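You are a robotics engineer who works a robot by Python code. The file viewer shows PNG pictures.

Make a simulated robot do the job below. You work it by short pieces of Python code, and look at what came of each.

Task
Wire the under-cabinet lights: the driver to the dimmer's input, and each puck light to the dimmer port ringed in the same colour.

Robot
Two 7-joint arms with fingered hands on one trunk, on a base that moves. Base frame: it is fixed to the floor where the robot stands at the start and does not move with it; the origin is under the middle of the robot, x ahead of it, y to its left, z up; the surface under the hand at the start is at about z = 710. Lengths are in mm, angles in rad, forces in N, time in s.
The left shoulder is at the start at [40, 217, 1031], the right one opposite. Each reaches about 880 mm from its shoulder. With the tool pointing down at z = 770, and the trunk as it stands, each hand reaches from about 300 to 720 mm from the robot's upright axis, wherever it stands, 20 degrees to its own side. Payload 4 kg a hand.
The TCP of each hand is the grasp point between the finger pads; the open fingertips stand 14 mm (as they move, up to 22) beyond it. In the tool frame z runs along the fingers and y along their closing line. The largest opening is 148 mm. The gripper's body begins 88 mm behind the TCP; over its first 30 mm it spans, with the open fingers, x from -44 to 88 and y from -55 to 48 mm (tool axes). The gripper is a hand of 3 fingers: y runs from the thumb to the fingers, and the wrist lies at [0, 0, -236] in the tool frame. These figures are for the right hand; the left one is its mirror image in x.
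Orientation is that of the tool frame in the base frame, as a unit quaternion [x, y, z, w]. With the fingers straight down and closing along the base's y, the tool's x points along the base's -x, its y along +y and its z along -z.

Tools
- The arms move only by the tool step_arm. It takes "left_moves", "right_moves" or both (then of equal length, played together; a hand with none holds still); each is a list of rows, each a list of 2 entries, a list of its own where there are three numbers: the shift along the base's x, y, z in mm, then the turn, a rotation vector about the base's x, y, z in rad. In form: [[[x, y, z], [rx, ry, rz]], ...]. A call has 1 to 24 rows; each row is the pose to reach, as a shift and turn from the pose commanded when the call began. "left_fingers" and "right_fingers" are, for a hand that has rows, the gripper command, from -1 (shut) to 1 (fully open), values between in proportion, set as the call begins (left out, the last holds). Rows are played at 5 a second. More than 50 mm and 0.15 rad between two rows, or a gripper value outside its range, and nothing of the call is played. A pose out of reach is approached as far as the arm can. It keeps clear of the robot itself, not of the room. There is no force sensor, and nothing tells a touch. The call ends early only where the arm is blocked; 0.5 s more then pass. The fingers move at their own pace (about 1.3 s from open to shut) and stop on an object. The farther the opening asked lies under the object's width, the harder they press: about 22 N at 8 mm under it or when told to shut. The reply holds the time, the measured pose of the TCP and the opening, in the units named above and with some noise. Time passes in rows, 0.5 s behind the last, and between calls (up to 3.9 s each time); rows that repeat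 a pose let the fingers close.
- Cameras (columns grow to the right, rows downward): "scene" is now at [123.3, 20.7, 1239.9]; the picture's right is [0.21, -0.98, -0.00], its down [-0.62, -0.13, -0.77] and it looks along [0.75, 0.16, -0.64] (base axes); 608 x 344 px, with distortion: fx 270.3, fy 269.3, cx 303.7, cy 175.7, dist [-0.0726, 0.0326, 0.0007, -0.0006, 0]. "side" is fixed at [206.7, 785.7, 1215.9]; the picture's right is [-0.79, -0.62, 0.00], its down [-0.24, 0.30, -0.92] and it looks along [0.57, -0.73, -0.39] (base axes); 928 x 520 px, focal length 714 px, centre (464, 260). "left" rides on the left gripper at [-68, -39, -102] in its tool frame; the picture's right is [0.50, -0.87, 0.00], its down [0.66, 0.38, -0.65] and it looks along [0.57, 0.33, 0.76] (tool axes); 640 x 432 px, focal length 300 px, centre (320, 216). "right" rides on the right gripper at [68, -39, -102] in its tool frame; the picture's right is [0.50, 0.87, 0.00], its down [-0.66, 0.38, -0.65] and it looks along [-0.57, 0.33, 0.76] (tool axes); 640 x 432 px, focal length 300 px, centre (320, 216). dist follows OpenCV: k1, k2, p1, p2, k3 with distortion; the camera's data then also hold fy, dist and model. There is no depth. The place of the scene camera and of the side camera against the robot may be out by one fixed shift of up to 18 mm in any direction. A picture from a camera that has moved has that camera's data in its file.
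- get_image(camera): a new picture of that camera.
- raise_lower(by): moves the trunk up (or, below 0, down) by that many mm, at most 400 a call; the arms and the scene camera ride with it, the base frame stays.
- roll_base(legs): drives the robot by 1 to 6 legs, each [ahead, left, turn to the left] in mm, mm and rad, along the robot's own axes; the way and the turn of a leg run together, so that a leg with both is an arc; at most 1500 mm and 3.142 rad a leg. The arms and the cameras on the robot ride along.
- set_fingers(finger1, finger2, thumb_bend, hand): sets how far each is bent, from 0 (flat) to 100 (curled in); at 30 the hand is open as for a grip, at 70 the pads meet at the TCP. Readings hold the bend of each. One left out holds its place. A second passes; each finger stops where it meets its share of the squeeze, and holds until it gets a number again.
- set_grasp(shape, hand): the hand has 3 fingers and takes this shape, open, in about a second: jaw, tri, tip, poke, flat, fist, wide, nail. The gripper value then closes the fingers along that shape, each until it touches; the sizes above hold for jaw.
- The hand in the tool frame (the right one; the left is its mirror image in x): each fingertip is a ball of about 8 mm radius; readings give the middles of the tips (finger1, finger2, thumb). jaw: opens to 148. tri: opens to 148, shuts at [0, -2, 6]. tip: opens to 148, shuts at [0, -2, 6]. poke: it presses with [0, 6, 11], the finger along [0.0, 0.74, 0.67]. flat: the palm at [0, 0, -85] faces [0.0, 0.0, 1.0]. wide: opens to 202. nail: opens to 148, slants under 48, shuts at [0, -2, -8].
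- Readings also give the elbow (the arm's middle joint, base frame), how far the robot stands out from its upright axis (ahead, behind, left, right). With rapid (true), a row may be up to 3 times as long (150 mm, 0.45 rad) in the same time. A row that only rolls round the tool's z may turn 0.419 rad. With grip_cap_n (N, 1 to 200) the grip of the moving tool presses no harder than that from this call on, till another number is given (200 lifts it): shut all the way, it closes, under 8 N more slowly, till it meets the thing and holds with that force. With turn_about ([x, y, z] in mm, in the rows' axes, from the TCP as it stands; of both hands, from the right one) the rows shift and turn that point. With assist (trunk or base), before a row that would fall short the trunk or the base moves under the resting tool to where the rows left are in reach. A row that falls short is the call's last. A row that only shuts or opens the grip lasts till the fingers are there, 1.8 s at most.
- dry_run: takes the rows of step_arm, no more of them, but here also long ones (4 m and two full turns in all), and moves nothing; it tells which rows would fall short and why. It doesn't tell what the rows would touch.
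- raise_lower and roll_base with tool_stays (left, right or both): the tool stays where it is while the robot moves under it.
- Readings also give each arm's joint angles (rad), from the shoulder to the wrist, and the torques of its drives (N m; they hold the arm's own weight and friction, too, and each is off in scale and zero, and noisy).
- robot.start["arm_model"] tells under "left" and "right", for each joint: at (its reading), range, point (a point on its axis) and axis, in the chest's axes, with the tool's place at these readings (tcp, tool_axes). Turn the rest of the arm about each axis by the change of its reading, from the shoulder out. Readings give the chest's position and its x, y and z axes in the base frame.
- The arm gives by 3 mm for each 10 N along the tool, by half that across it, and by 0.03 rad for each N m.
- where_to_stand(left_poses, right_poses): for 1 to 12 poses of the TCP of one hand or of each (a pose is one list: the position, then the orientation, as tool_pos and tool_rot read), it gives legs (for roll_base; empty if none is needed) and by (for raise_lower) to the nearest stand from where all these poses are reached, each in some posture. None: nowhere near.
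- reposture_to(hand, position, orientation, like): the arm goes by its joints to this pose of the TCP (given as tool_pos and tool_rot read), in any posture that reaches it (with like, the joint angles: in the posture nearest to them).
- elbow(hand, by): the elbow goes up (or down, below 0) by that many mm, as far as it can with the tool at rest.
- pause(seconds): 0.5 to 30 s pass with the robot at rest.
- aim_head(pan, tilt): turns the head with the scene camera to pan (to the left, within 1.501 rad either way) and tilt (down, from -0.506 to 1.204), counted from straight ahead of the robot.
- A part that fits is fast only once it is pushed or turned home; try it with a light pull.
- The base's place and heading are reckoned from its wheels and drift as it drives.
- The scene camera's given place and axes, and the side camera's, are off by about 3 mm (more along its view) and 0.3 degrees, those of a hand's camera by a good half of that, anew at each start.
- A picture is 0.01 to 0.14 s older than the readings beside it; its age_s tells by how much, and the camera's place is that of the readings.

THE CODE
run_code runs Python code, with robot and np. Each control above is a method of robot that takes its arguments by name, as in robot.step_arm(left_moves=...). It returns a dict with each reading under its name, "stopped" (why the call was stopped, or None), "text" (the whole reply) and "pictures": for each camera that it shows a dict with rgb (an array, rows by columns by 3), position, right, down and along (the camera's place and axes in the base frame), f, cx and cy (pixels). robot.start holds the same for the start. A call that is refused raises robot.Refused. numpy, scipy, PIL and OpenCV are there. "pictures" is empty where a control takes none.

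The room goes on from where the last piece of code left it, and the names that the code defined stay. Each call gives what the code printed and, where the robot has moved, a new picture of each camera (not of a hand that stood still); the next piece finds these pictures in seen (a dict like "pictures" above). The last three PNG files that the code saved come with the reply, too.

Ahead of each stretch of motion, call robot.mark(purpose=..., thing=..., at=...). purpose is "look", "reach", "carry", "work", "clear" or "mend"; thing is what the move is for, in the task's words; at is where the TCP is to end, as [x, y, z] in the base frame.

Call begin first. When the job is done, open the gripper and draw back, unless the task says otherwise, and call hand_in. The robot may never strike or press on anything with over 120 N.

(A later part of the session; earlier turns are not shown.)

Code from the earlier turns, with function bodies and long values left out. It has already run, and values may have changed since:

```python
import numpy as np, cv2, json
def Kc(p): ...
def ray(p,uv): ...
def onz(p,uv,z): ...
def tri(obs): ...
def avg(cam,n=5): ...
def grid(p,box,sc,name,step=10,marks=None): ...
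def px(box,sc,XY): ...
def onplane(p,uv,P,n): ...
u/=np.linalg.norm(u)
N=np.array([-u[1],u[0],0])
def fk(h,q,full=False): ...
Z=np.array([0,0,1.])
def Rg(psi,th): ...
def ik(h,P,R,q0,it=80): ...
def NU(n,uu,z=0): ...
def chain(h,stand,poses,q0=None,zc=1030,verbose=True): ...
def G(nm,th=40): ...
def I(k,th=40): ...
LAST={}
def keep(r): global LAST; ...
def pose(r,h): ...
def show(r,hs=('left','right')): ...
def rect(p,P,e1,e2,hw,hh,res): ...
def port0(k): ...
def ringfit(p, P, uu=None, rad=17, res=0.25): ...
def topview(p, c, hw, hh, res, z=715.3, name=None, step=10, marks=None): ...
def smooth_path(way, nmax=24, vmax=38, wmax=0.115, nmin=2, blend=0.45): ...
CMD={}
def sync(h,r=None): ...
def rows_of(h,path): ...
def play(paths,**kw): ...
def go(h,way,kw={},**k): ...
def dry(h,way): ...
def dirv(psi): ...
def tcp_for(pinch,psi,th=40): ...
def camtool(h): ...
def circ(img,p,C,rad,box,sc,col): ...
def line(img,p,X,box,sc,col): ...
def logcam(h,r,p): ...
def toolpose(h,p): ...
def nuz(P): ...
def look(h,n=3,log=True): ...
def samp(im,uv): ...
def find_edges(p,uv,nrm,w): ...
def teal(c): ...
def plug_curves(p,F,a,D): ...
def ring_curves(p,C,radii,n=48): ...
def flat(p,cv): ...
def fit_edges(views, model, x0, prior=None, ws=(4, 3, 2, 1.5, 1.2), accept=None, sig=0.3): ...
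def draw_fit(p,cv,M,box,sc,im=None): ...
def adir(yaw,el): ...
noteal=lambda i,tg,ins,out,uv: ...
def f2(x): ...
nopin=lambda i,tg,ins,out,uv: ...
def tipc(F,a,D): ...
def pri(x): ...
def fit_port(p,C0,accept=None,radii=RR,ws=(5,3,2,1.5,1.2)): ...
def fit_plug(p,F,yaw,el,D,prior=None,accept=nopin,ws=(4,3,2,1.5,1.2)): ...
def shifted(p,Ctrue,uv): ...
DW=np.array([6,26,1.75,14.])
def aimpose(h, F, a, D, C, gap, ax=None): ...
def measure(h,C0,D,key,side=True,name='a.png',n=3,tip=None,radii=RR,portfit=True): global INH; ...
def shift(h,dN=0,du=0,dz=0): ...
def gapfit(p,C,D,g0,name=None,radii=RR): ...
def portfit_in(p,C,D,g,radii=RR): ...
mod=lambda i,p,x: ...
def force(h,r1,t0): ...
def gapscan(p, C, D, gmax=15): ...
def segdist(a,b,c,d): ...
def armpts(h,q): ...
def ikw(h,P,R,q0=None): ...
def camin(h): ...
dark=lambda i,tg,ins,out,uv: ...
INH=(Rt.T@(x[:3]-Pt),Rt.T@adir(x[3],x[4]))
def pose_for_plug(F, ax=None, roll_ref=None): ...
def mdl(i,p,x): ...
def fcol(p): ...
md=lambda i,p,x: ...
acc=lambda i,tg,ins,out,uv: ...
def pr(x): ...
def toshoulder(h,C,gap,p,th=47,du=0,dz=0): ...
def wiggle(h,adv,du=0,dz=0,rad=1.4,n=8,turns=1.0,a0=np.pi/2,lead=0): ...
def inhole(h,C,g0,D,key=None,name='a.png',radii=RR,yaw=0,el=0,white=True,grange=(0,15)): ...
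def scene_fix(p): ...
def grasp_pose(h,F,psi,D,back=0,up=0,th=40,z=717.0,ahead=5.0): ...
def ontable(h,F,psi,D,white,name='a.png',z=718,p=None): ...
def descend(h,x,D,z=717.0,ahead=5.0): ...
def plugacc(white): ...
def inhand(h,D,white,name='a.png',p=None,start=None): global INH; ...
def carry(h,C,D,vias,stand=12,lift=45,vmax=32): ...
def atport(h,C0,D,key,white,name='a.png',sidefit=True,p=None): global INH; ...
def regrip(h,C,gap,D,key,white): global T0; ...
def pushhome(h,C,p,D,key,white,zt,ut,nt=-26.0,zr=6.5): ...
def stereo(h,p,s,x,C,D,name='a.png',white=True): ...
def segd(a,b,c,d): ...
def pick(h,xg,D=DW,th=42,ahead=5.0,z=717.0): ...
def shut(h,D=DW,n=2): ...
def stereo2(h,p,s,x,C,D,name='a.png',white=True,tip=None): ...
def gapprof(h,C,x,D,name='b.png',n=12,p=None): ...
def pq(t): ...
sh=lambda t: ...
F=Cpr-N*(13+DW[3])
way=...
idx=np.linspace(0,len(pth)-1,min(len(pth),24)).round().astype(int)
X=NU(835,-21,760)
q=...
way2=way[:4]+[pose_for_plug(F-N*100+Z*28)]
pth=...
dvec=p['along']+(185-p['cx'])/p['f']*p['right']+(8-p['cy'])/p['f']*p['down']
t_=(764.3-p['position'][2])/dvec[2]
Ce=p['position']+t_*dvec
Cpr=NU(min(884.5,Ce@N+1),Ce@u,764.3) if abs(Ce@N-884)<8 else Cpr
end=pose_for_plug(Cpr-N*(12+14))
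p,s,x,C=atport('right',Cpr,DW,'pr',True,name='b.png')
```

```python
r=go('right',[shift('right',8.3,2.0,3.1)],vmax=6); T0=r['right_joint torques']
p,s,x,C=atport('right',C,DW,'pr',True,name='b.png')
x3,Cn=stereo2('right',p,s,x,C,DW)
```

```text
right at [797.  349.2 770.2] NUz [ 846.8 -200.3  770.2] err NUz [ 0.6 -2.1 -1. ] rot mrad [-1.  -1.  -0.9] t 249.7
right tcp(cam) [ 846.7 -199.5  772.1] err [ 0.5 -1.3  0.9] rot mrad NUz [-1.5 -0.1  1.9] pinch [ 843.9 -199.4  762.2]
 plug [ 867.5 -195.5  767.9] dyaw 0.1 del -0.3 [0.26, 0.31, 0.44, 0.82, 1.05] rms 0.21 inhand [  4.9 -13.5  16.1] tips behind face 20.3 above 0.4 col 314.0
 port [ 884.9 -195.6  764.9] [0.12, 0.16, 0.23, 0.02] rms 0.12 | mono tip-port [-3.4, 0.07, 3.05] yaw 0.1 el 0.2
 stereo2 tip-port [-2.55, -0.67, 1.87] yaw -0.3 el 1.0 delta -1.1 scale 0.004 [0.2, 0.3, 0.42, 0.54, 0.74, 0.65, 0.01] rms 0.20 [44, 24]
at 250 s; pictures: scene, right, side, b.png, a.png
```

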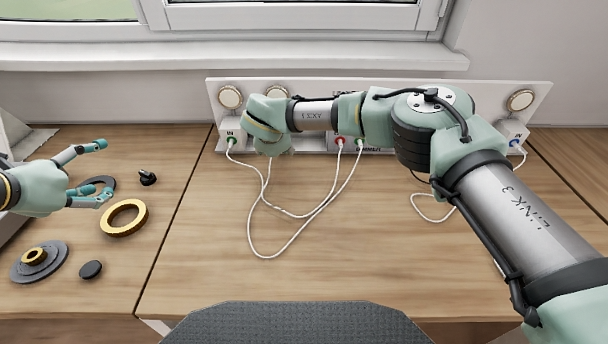

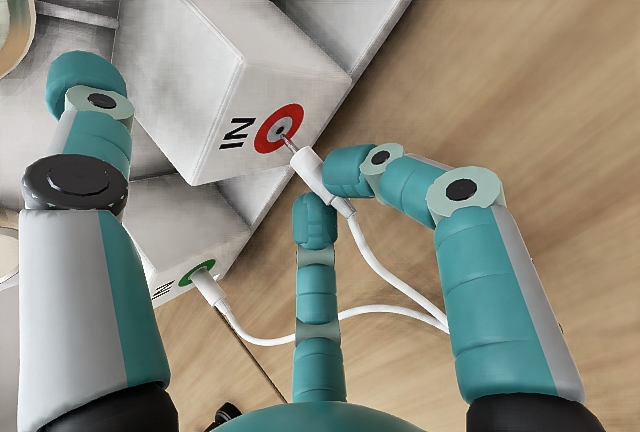

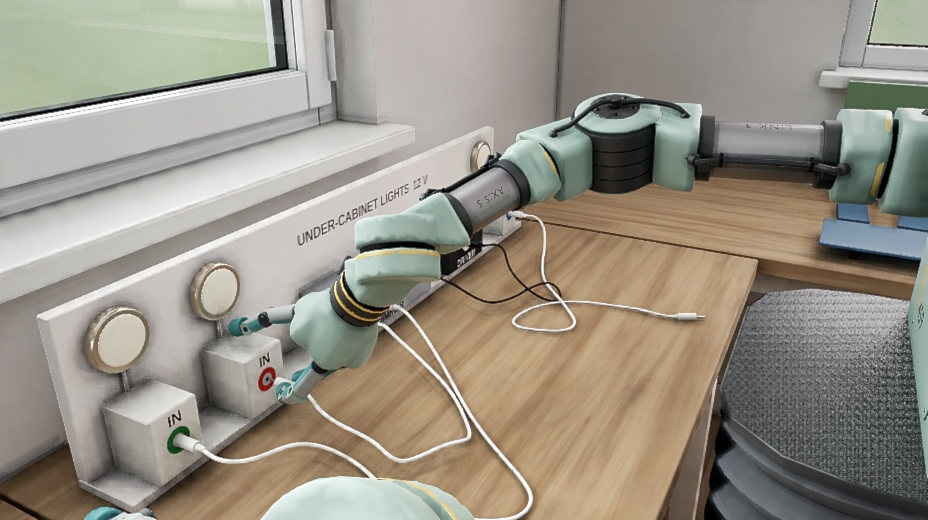

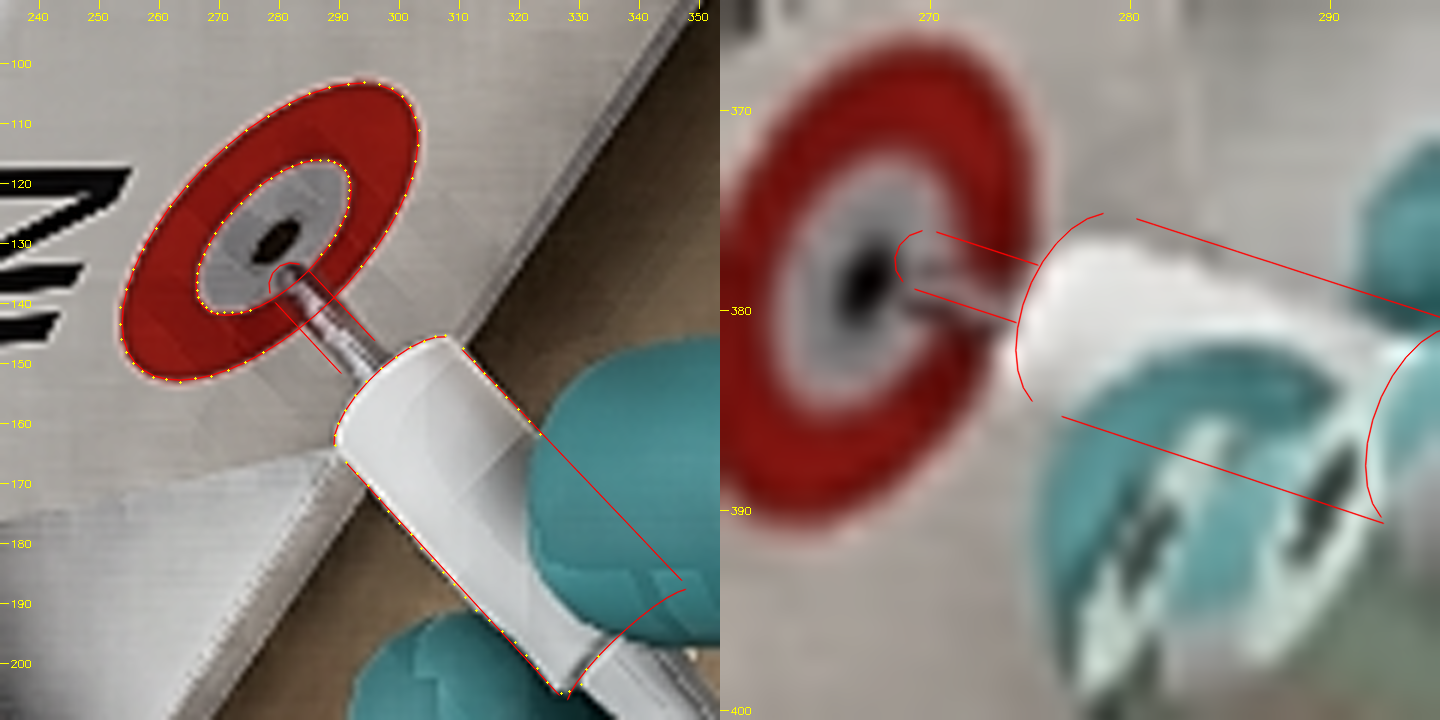

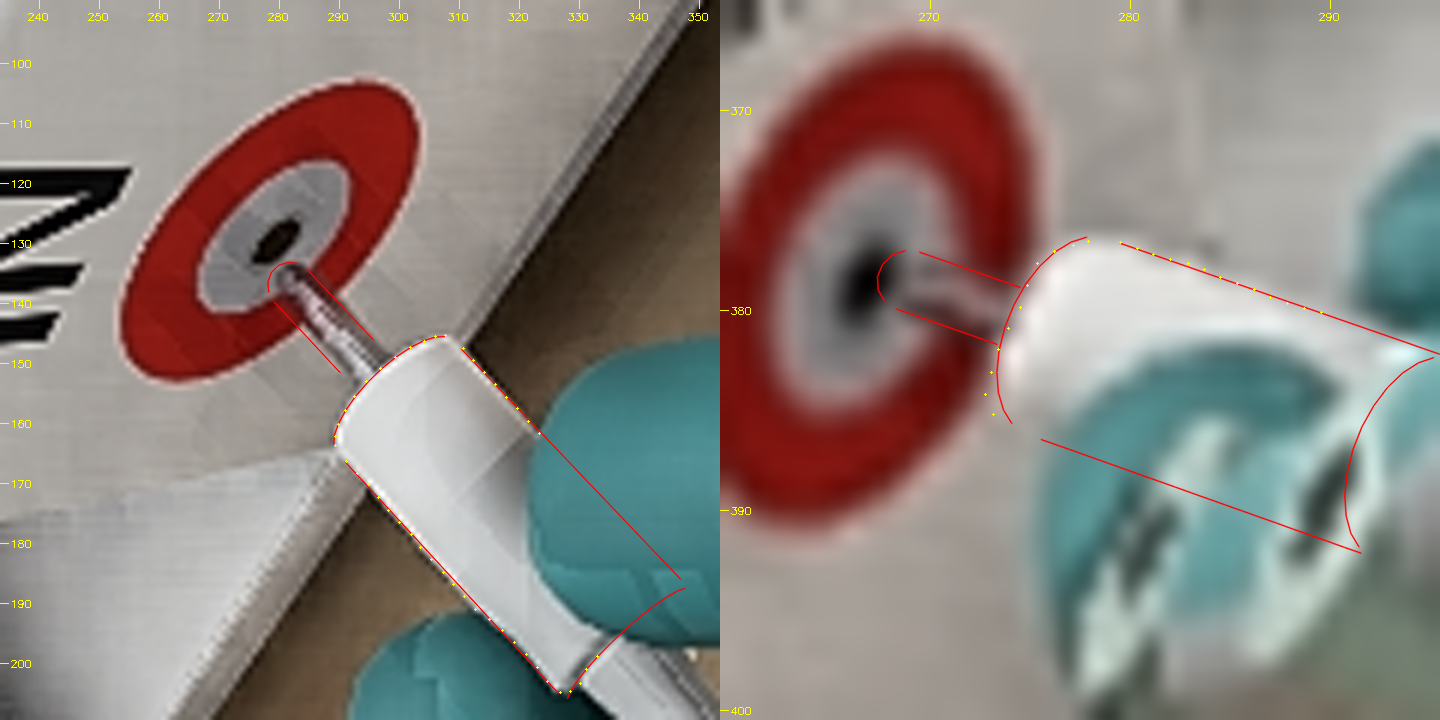

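```python
robot.mark(purpose='work',thing="push the plug into the red puck light's socket",at=(C-26*N+7*Z).tolist())
r=play({'right':[shift('right',0.6,0.4,-0.9),shift('right',1.8,0.6,-1.3)]})
p,s,x,C=atport('right',C,DW,'pr',True,name='b.png')
x3,Cn=stereo2('right',p,s,x,C,DW)
```

```text
right at [799.7 347.6 769.3] NUz [ 849.2 -198.2  769.3] err NUz [ 1.2 -0.7 -0.6] rot mrad [-2.5  0.2 -1.3] t 250.4
right tcp(cam) [ 848.  -199.1  769.6] err [ 0.  -1.6 -0.3] rot mrad NUz [ 0.  -0.7 -1.3] pinch [ 845.2 -199.   759.6]
 plug [ 868.8 -195.1  765.3] dyaw 0.0 del 0.0 [0.26, 0.31, 0.44, 0.82, 1.06] rms 0.22 inhand [  4.8 -13.4  16.2] tips behind face 20.3 above 0.5 col 313.5
 port [ 884.5 -196.   764.4] [0.12, 0.16, 0.23, 0.02] rms 0.13 | mono tip-port [-1.68, 0.93, 0.91] yaw -0.0 el 0.2
 stereo2 tip-port [-0.93, 0.37, 0.01] yaw -0.5 el 0.9 delta -1.2 scale 0.000 [0.2, 0.3, 0.42, 0.56, 0.77, 0.66, 0.01] rms 0.21 [44, 23]
at 250 s; pictures: scene, side, b.png, a.png
```

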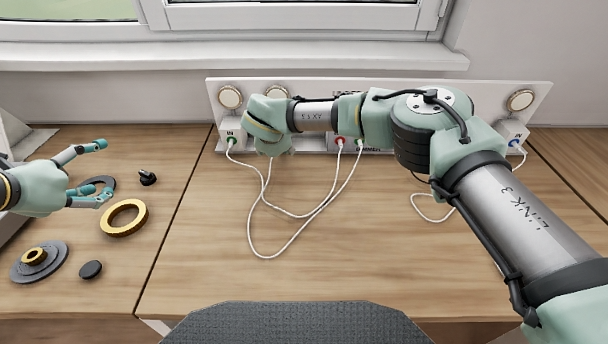

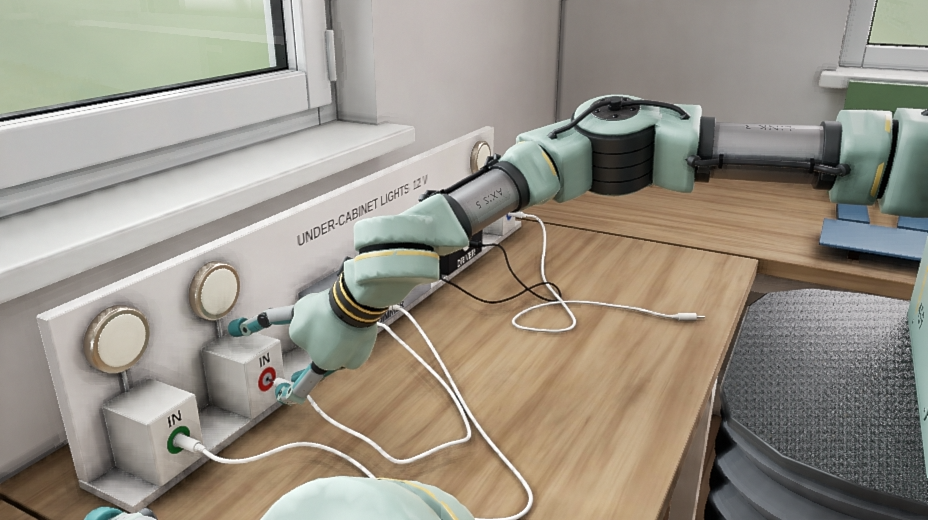

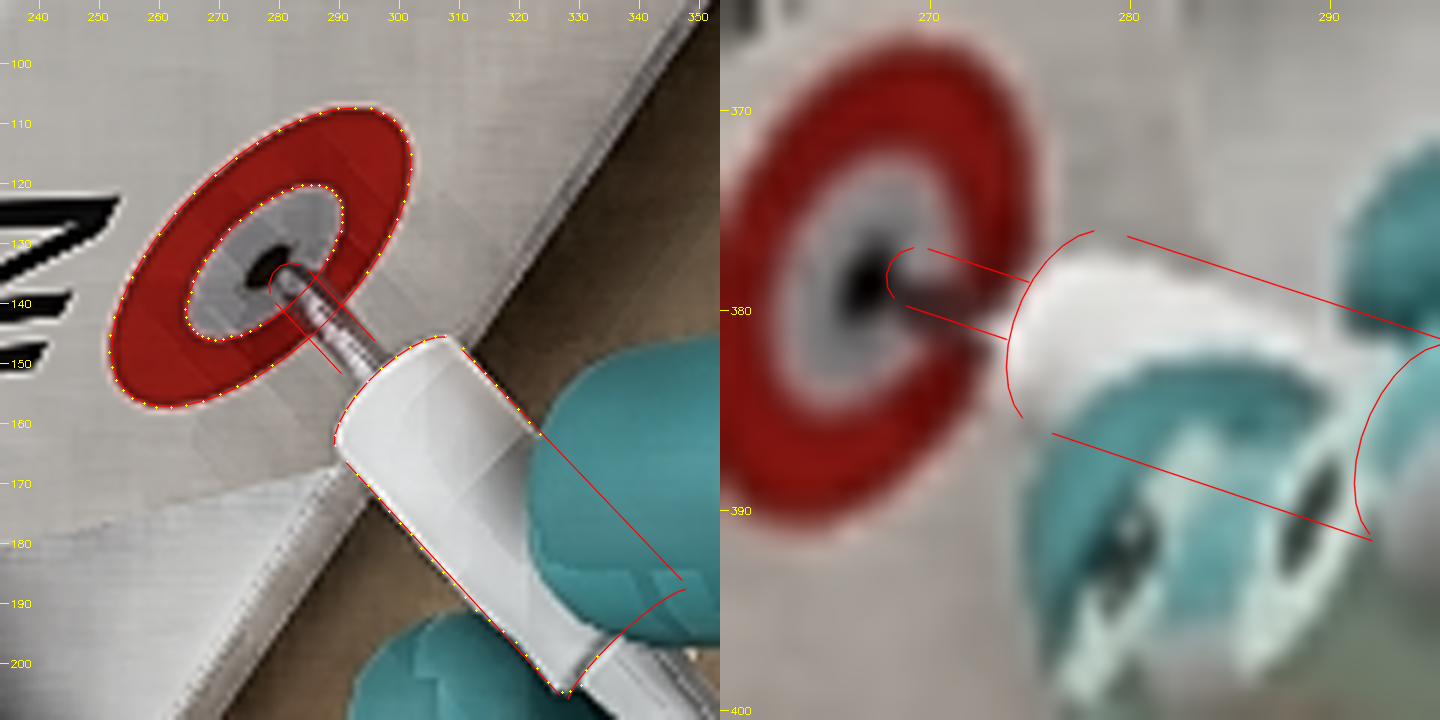

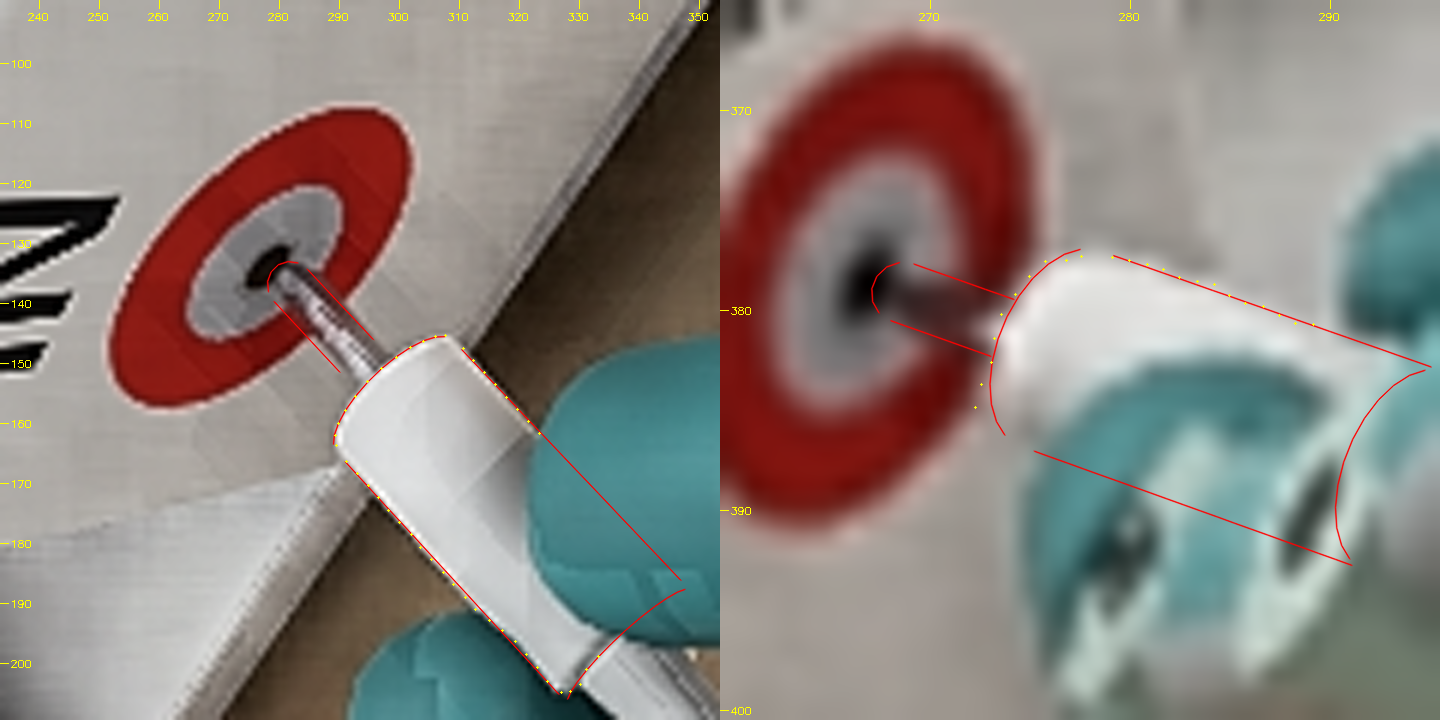

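```python
r=play({'right':[shift('right',1.8,-0.2,0.1),shift('right',3.8,-0.2,0.2),shift('right',5.8,-0.2,0.5),shift('right',7.8,-0.1,0.9),shift('right',9.8,0,1.4)]})
print(r['right_fingertips'][:2],force('right',r,T0)[0])
p,C,x=inhole('right',C,9,DW,'pr',grange=(5,15))
```

```text
right at [805.4 351.7 771.5] NUz [ 855.5 -201.2  771.5] err NUz [-2.3 -3.7  0.2] rot mrad [-0.6  3.5  0.9] t 251.7
[[10.9, 3.4, 2.1], [-10.5, 3.2, 3.8]] [ 4.9  0.3 -0. ]
right tcp(cam) [ 857.  -201.   770.3] err [-0.8 -3.4 -1. ] rot mrad NUz [-1.8 -4.4 -0.9] pinch [ 854.1 -200.9  760.4]
 port [ 885.7 -195.9  764.3] [0.09, 0.13, 0.2] rms 0.16
 scan gap 9.2 score 29
 face-port [-9.18, -0.75, 0.15] yaw -3.4 el -0.9 [0.06, 0.08, 0.11, 0.51, 0.64] rms 0.12 | rim-port [-35.1  -2.3   0.5] | tips rel rim [ 5.7 -2.6  1.1] | tcp-port [-28.7  -5.1   6. ]
at 252 s; pictures: scene, right, side, a.png
```

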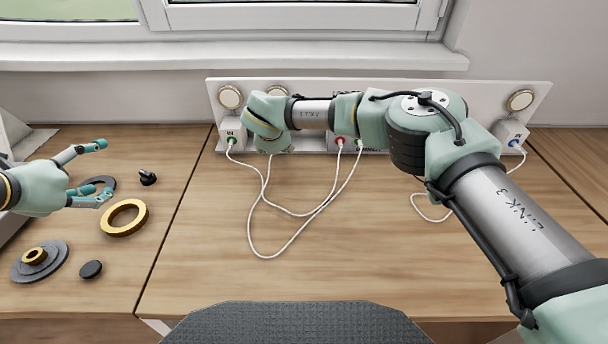

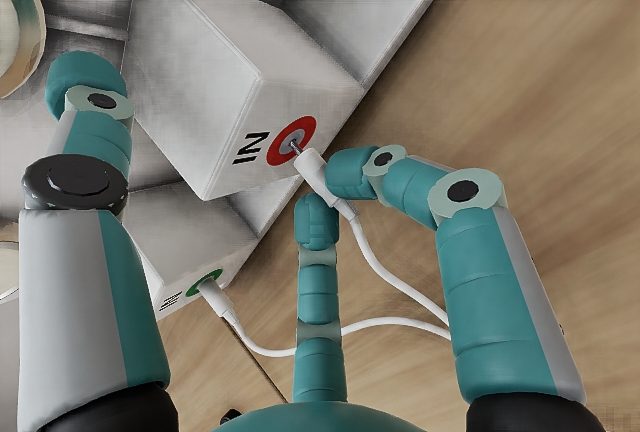

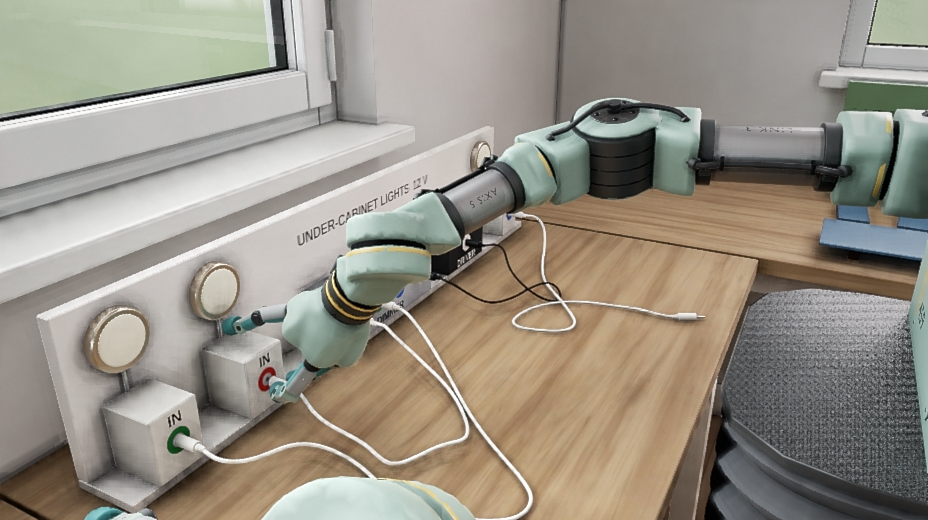

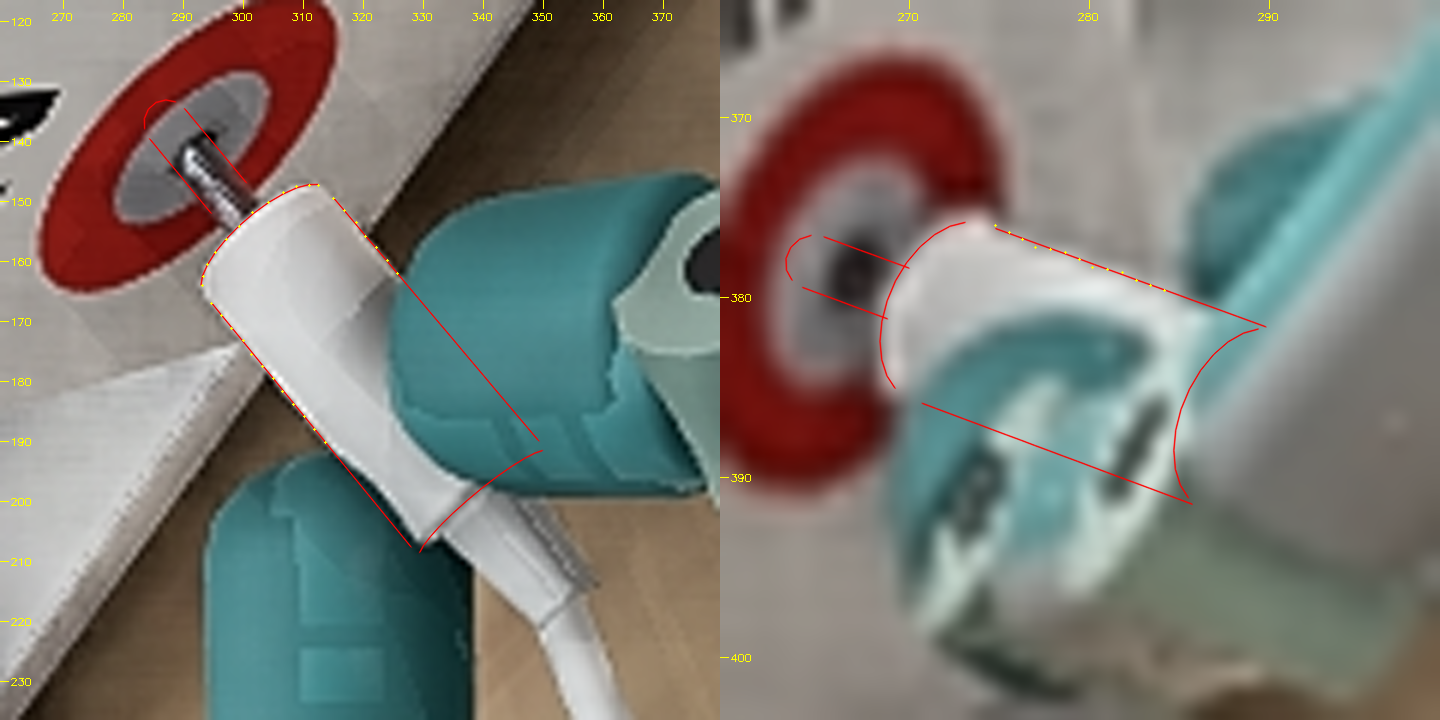

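```python
p,C,x=regrip('right',C,9.2,DW,'pr',True)
Pt,Rt=toolpose('right',p); d=nuz(Pt-C); g=-(x[:3]-C)@N
if 7<g<11 and abs(d[0]+g+32.0)<2.0 and abs(d[1]+2.2)<2.0 and abs(d[2]-3.8)<1.8:
    r=keep(robot.set_fingers(finger1=76,finger2=76,hand='right')); print(r['right_fingertips'][:2],force('right',r,T0)[0])
    p,C,x=inhole('right',C,g,DW,'pr',grange=(6,12))
print(nuz(CMD['right'][0]-C))
```

```text
right at [795.2 346.1 767.3] NUz [ 844.5 -197.5  767.3] err NUz [ 1.3 -1.8 -0.7] rot mrad [-0.7 -0.9  5.8] t 254.4
right tcp(cam) [ 844.  -198.4  768. ] err [ 0.9 -2.7 -0. ] rot mrad NUz [-1.6 -0.7  2.9] pinch [ 842.6 -198.3  757.7]
 port [ 884.7 -196.   764.6] [0.14, 0.14, 0.17] rms 0.15
 scan gap 7.4 score 33
 face-port [-7.65, -0.26, 0.12] yaw -1.1 el 0.1 [0.07, 0.08, 0.1, 0.31, 0.44] rms 0.16 | rim-port [-33.6  -0.8   0.1] | tips rel rim [-10.2  -1.6  -8.5] | tcp-port [-40.7  -2.4   3.4]
[[8.6, 2.4, 4.0], [-7.6, 1.9, 1.8]] [ 3.6 -0.2  0.4]
right tcp(cam) [ 841.8 -197.5  767.7] err [-1.3 -1.8 -0.2] rot mrad NUz [-2.9 -3.4  3.3] pinch [ 840.4 -197.5  757.5]
 port [ 884.  -195.   764.8] [0.14, 0.14, 0.18] rms 0.16
 scan gap 6.4 score 33
 face-port [-7.53, 0.19, 1.23] yaw 0.7 el -5.8 [0.08, 0.09, 0.11, 0.34, 0.44] rms 0.15 | rim-port [-33.4   0.5   3.9] | tips rel rim [-8.1 -2.5 -4.5] | tcp-port [-42.1  -2.5   2.9]
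[-40.8  -0.7   3.2]
at 256 s; pictures: scene, right, side, b.png, a.png
```

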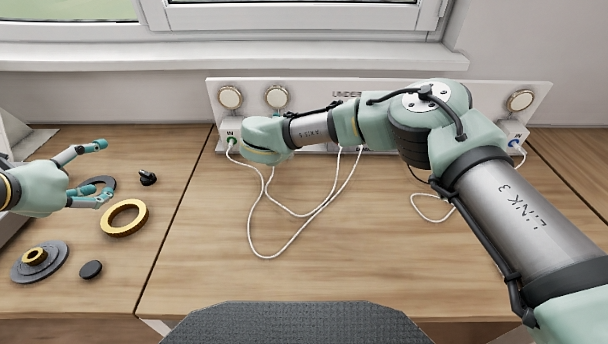

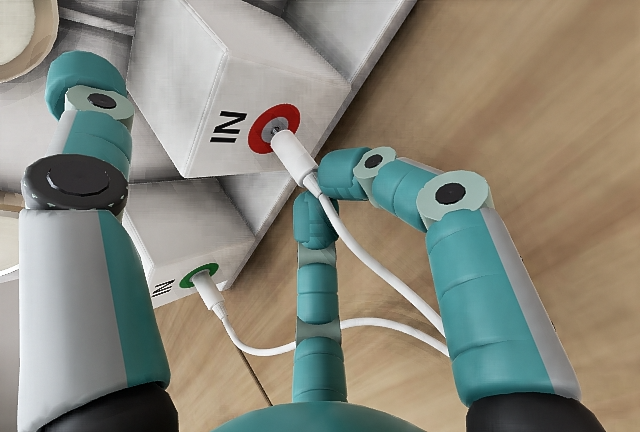

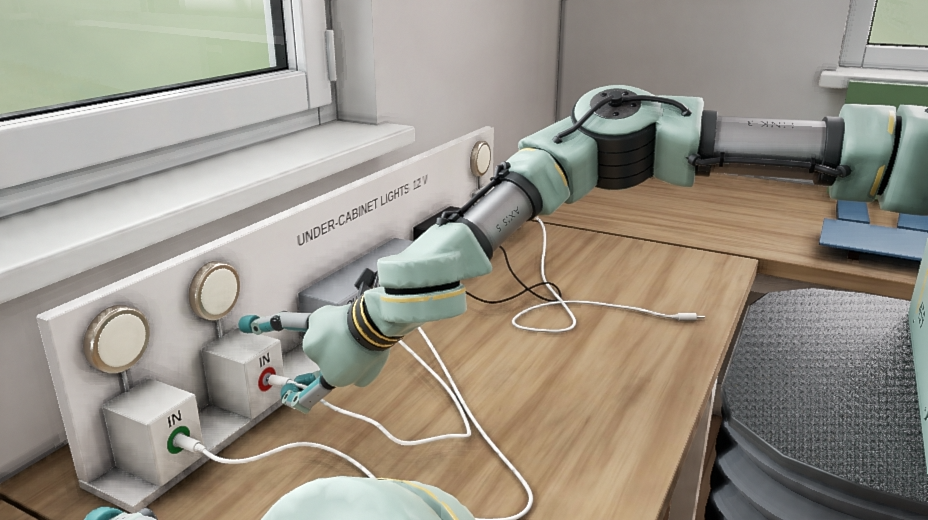

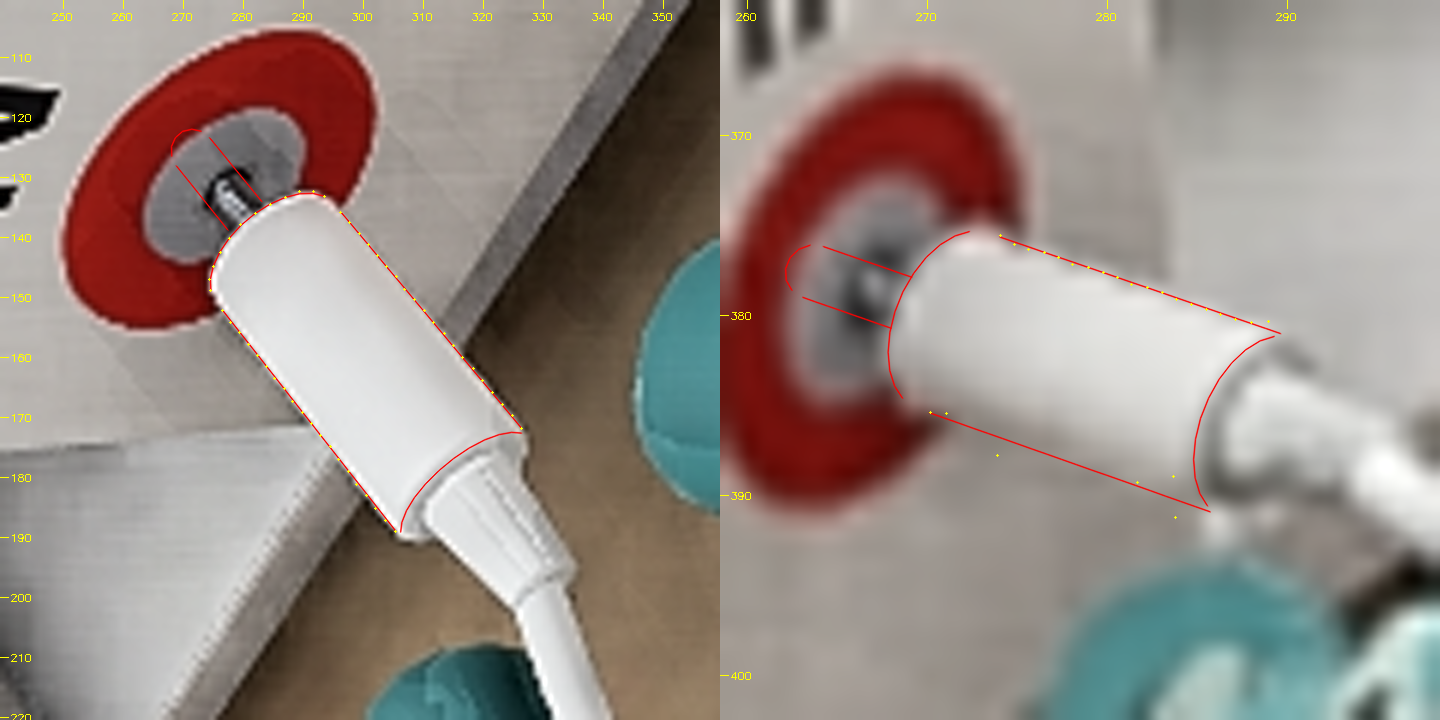

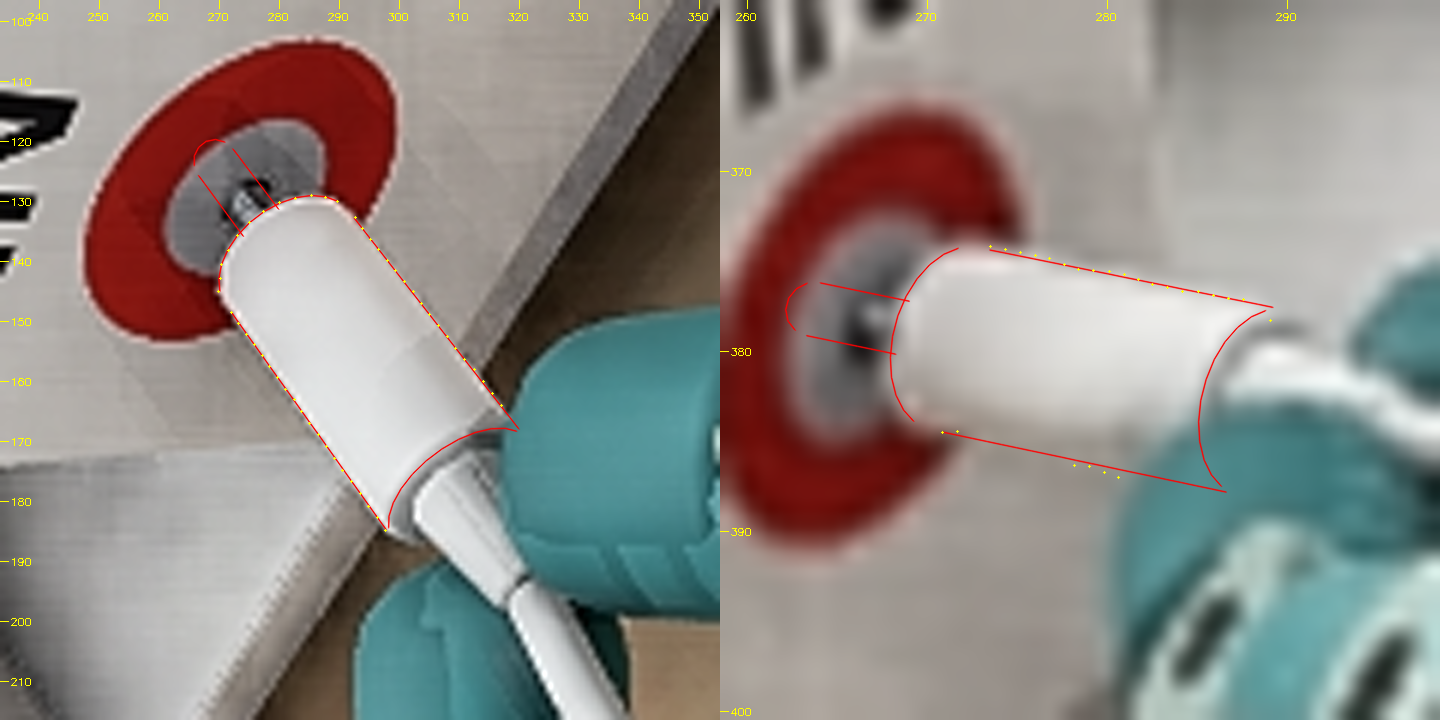

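```python
robot.mark(purpose='mend',thing="grip behind the shoulder of the plug in the red puck light's socket",at=(CMD['right'][0]+NU(1.8,0,2.6)).tolist())
r=keep(robot.set_fingers(finger1=65,finger2=65,hand='right'))
r=play({'right':[shift('right',1.0,0.1,1.5),shift('right',1.8,0.2,2.6)]}); T0=r['right_joint torques']
p,C,x=inhole('right',C,7.5,DW,'pr',grange=(5,11),name='b.png')
Pt,Rt=toolpose('right',p); d=nuz(Pt-C); rim=nuz(x[:3]-26*adir(x[3],x[4])-C); print('tcp rel rim',d-rim)
if 3.6<(d-rim)[2]<7.2:
    r=keep(robot.set_fingers(finger1=76,finger2=76,hand='right')); print(r['right_fingertips'][:2],force('right',r,T0)[0])
    p,C,x=inhole('right',C,7.5,DW,'pr',grange=(5,11))
print(nuz(CMD['right'][0]-C))
```

```text
right at [796.1 345.4 770.2] NUz [ 845.2 -196.7  770.2] err NUz [ 0.3 -1.2 -0.4] rot mrad [-1.6  0.9  3.9] t 257.6
right tcp(cam) [ 845.6 -196.8  770.3] err [ 0.7 -1.3 -0.3] rot mrad NUz [-4.2 -2.2  4.2] pinch [ 844.3 -196.8  760.1]
 port [ 884.3 -195.4  764.8] [0.13, 0.14, 0.18] rms 0.14
 scan gap 8.0 score 38
 face-port [-7.61, 0.01, 0.09] yaw -0.0 el 0.3 [0.07, 0.08, 0.1, 0.3, 0.44] rms 0.12 | rim-port [-33.6  -0.   -0.1] | tips rel rim [-6.  -1.6 -4.5] | tcp-port [-38.6  -1.4   5.5]
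tcp rel rim [-5.  -1.4  5.6]
[[8.9, 1.1, 3.0], [-8.3, 2.2, 2.7]] [ 2.7 -0.  -0.2]
right tcp(cam) [ 845.3 -197.   770.2] err [ 0.4 -1.5 -0.4] rot mrad NUz [-3.9 -2.5  4. ] pinch [ 844. -197.  760.]
 port [ 884.3 -195.4  764.2] [0.13, 0.14, 0.18] rms 0.14
 scan gap 6.0 score 25
 face-port [-7.4, -0.07, 1.21] yaw -0.1 el -5.9 [0.08, 0.09, 0.11, 0.37, 0.46] rms 0.16 | rim-port [-33.3  -0.1   3.9] | tips rel rim [-4.8 -1.2 -1. ] | tcp-port [-39.   -1.6   6. ]
[-39.4  -0.1   6.4]
at 259 s; pictures: scene, right, side, b.png, a.png
```

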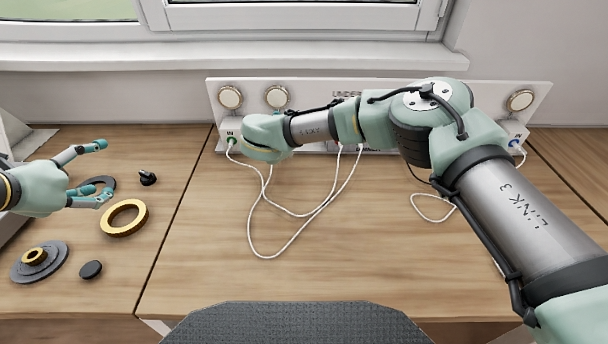

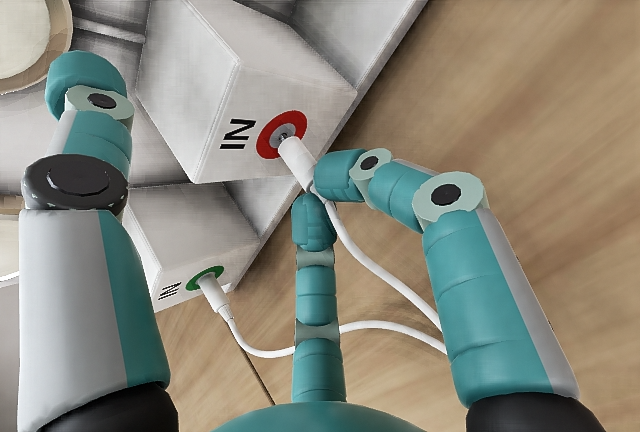

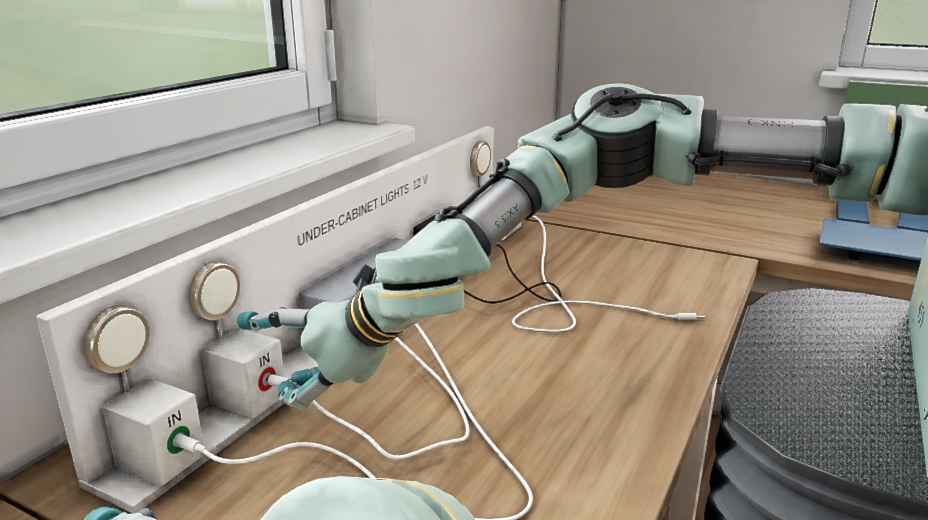

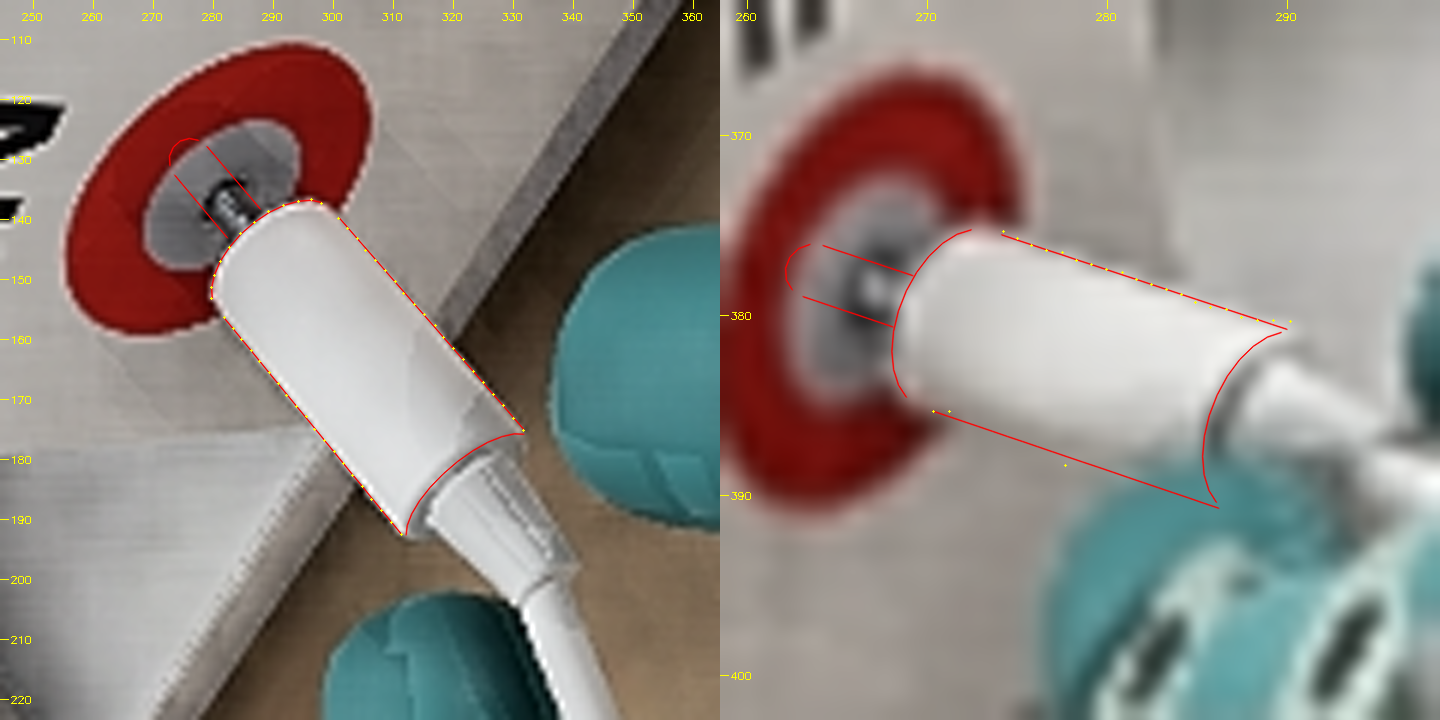

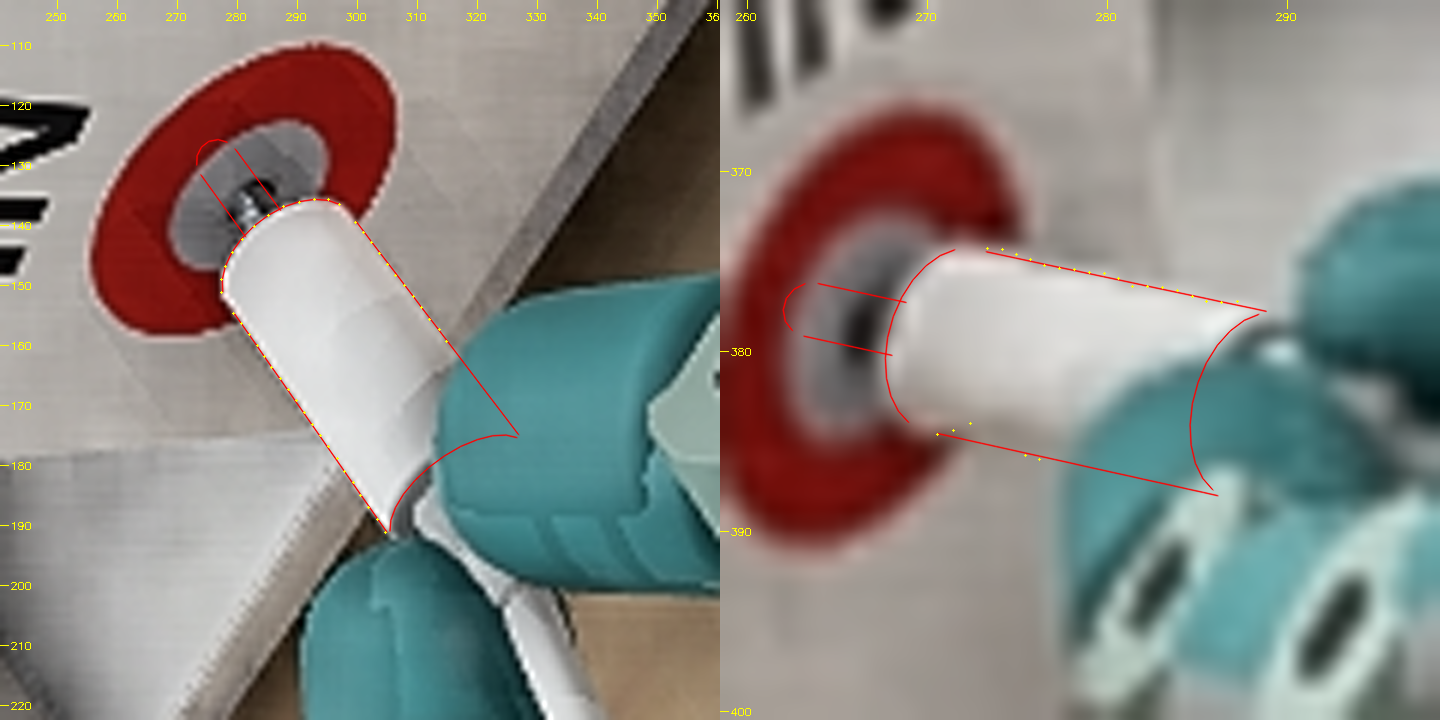

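```python
robot.mark(purpose='work',thing="push the plug home in the red puck light's socket",at=(C-28*N+6*Z).tolist())
r=play({'right':[shift('right',0.3,0,-1.6),shift('right',1.5,0.3,-2.9),shift('right',3.8,0.8,-2.6),shift('right',6.4,1.2,-1.9),shift('right',9,1.6,-1.3),shift('right',11.5,1.9,-0.8),shift('right',13.8,2.1,-0.4),shift('right',15.5,2.2,-0.2)]}); print(r['right_fingertips'][:2],force('right',r,T0)[0])
p,C,x=inhole('right',C,0.5,DW,'pr',grange=(0,7))
```

```text
right at [806.2 346.8 769. ] NUz [ 855.4 -196.3  769. ] err NUz [-5.  -2.9 -1.4] rot mrad [-4.7  8.2  5.9] t 260.6
[[7.5, 3.9, 3.2], [-9.4, 6.5, 3.1]] [14.6 -0.7 -0.8]
right tcp(cam) [ 856.1 -195.7  770. ] err [-4.3 -2.4 -0.4] rot mrad NUz [-2.  -8.1  3.8] pinch [ 854.7 -195.7  759.7]
 port [ 884.4 -195.1  764.6] [0.12, 0.15, 0.19] rms 0.15
 scan gap 0.0 score 31
 face-port [-0.18, 0.02, 0.27] yaw 0.9 el -1.7 [0.08, 0.1, 0.13, 0.4, 0.53] rms 0.16 | rim-port [-26.2   0.4   1.1] | tips rel rim [-3.5 -2.  -1.7] | tcp-port [-28.3  -0.7   5.3]
at 261 s; pictures: scene, right, side, a.png
```

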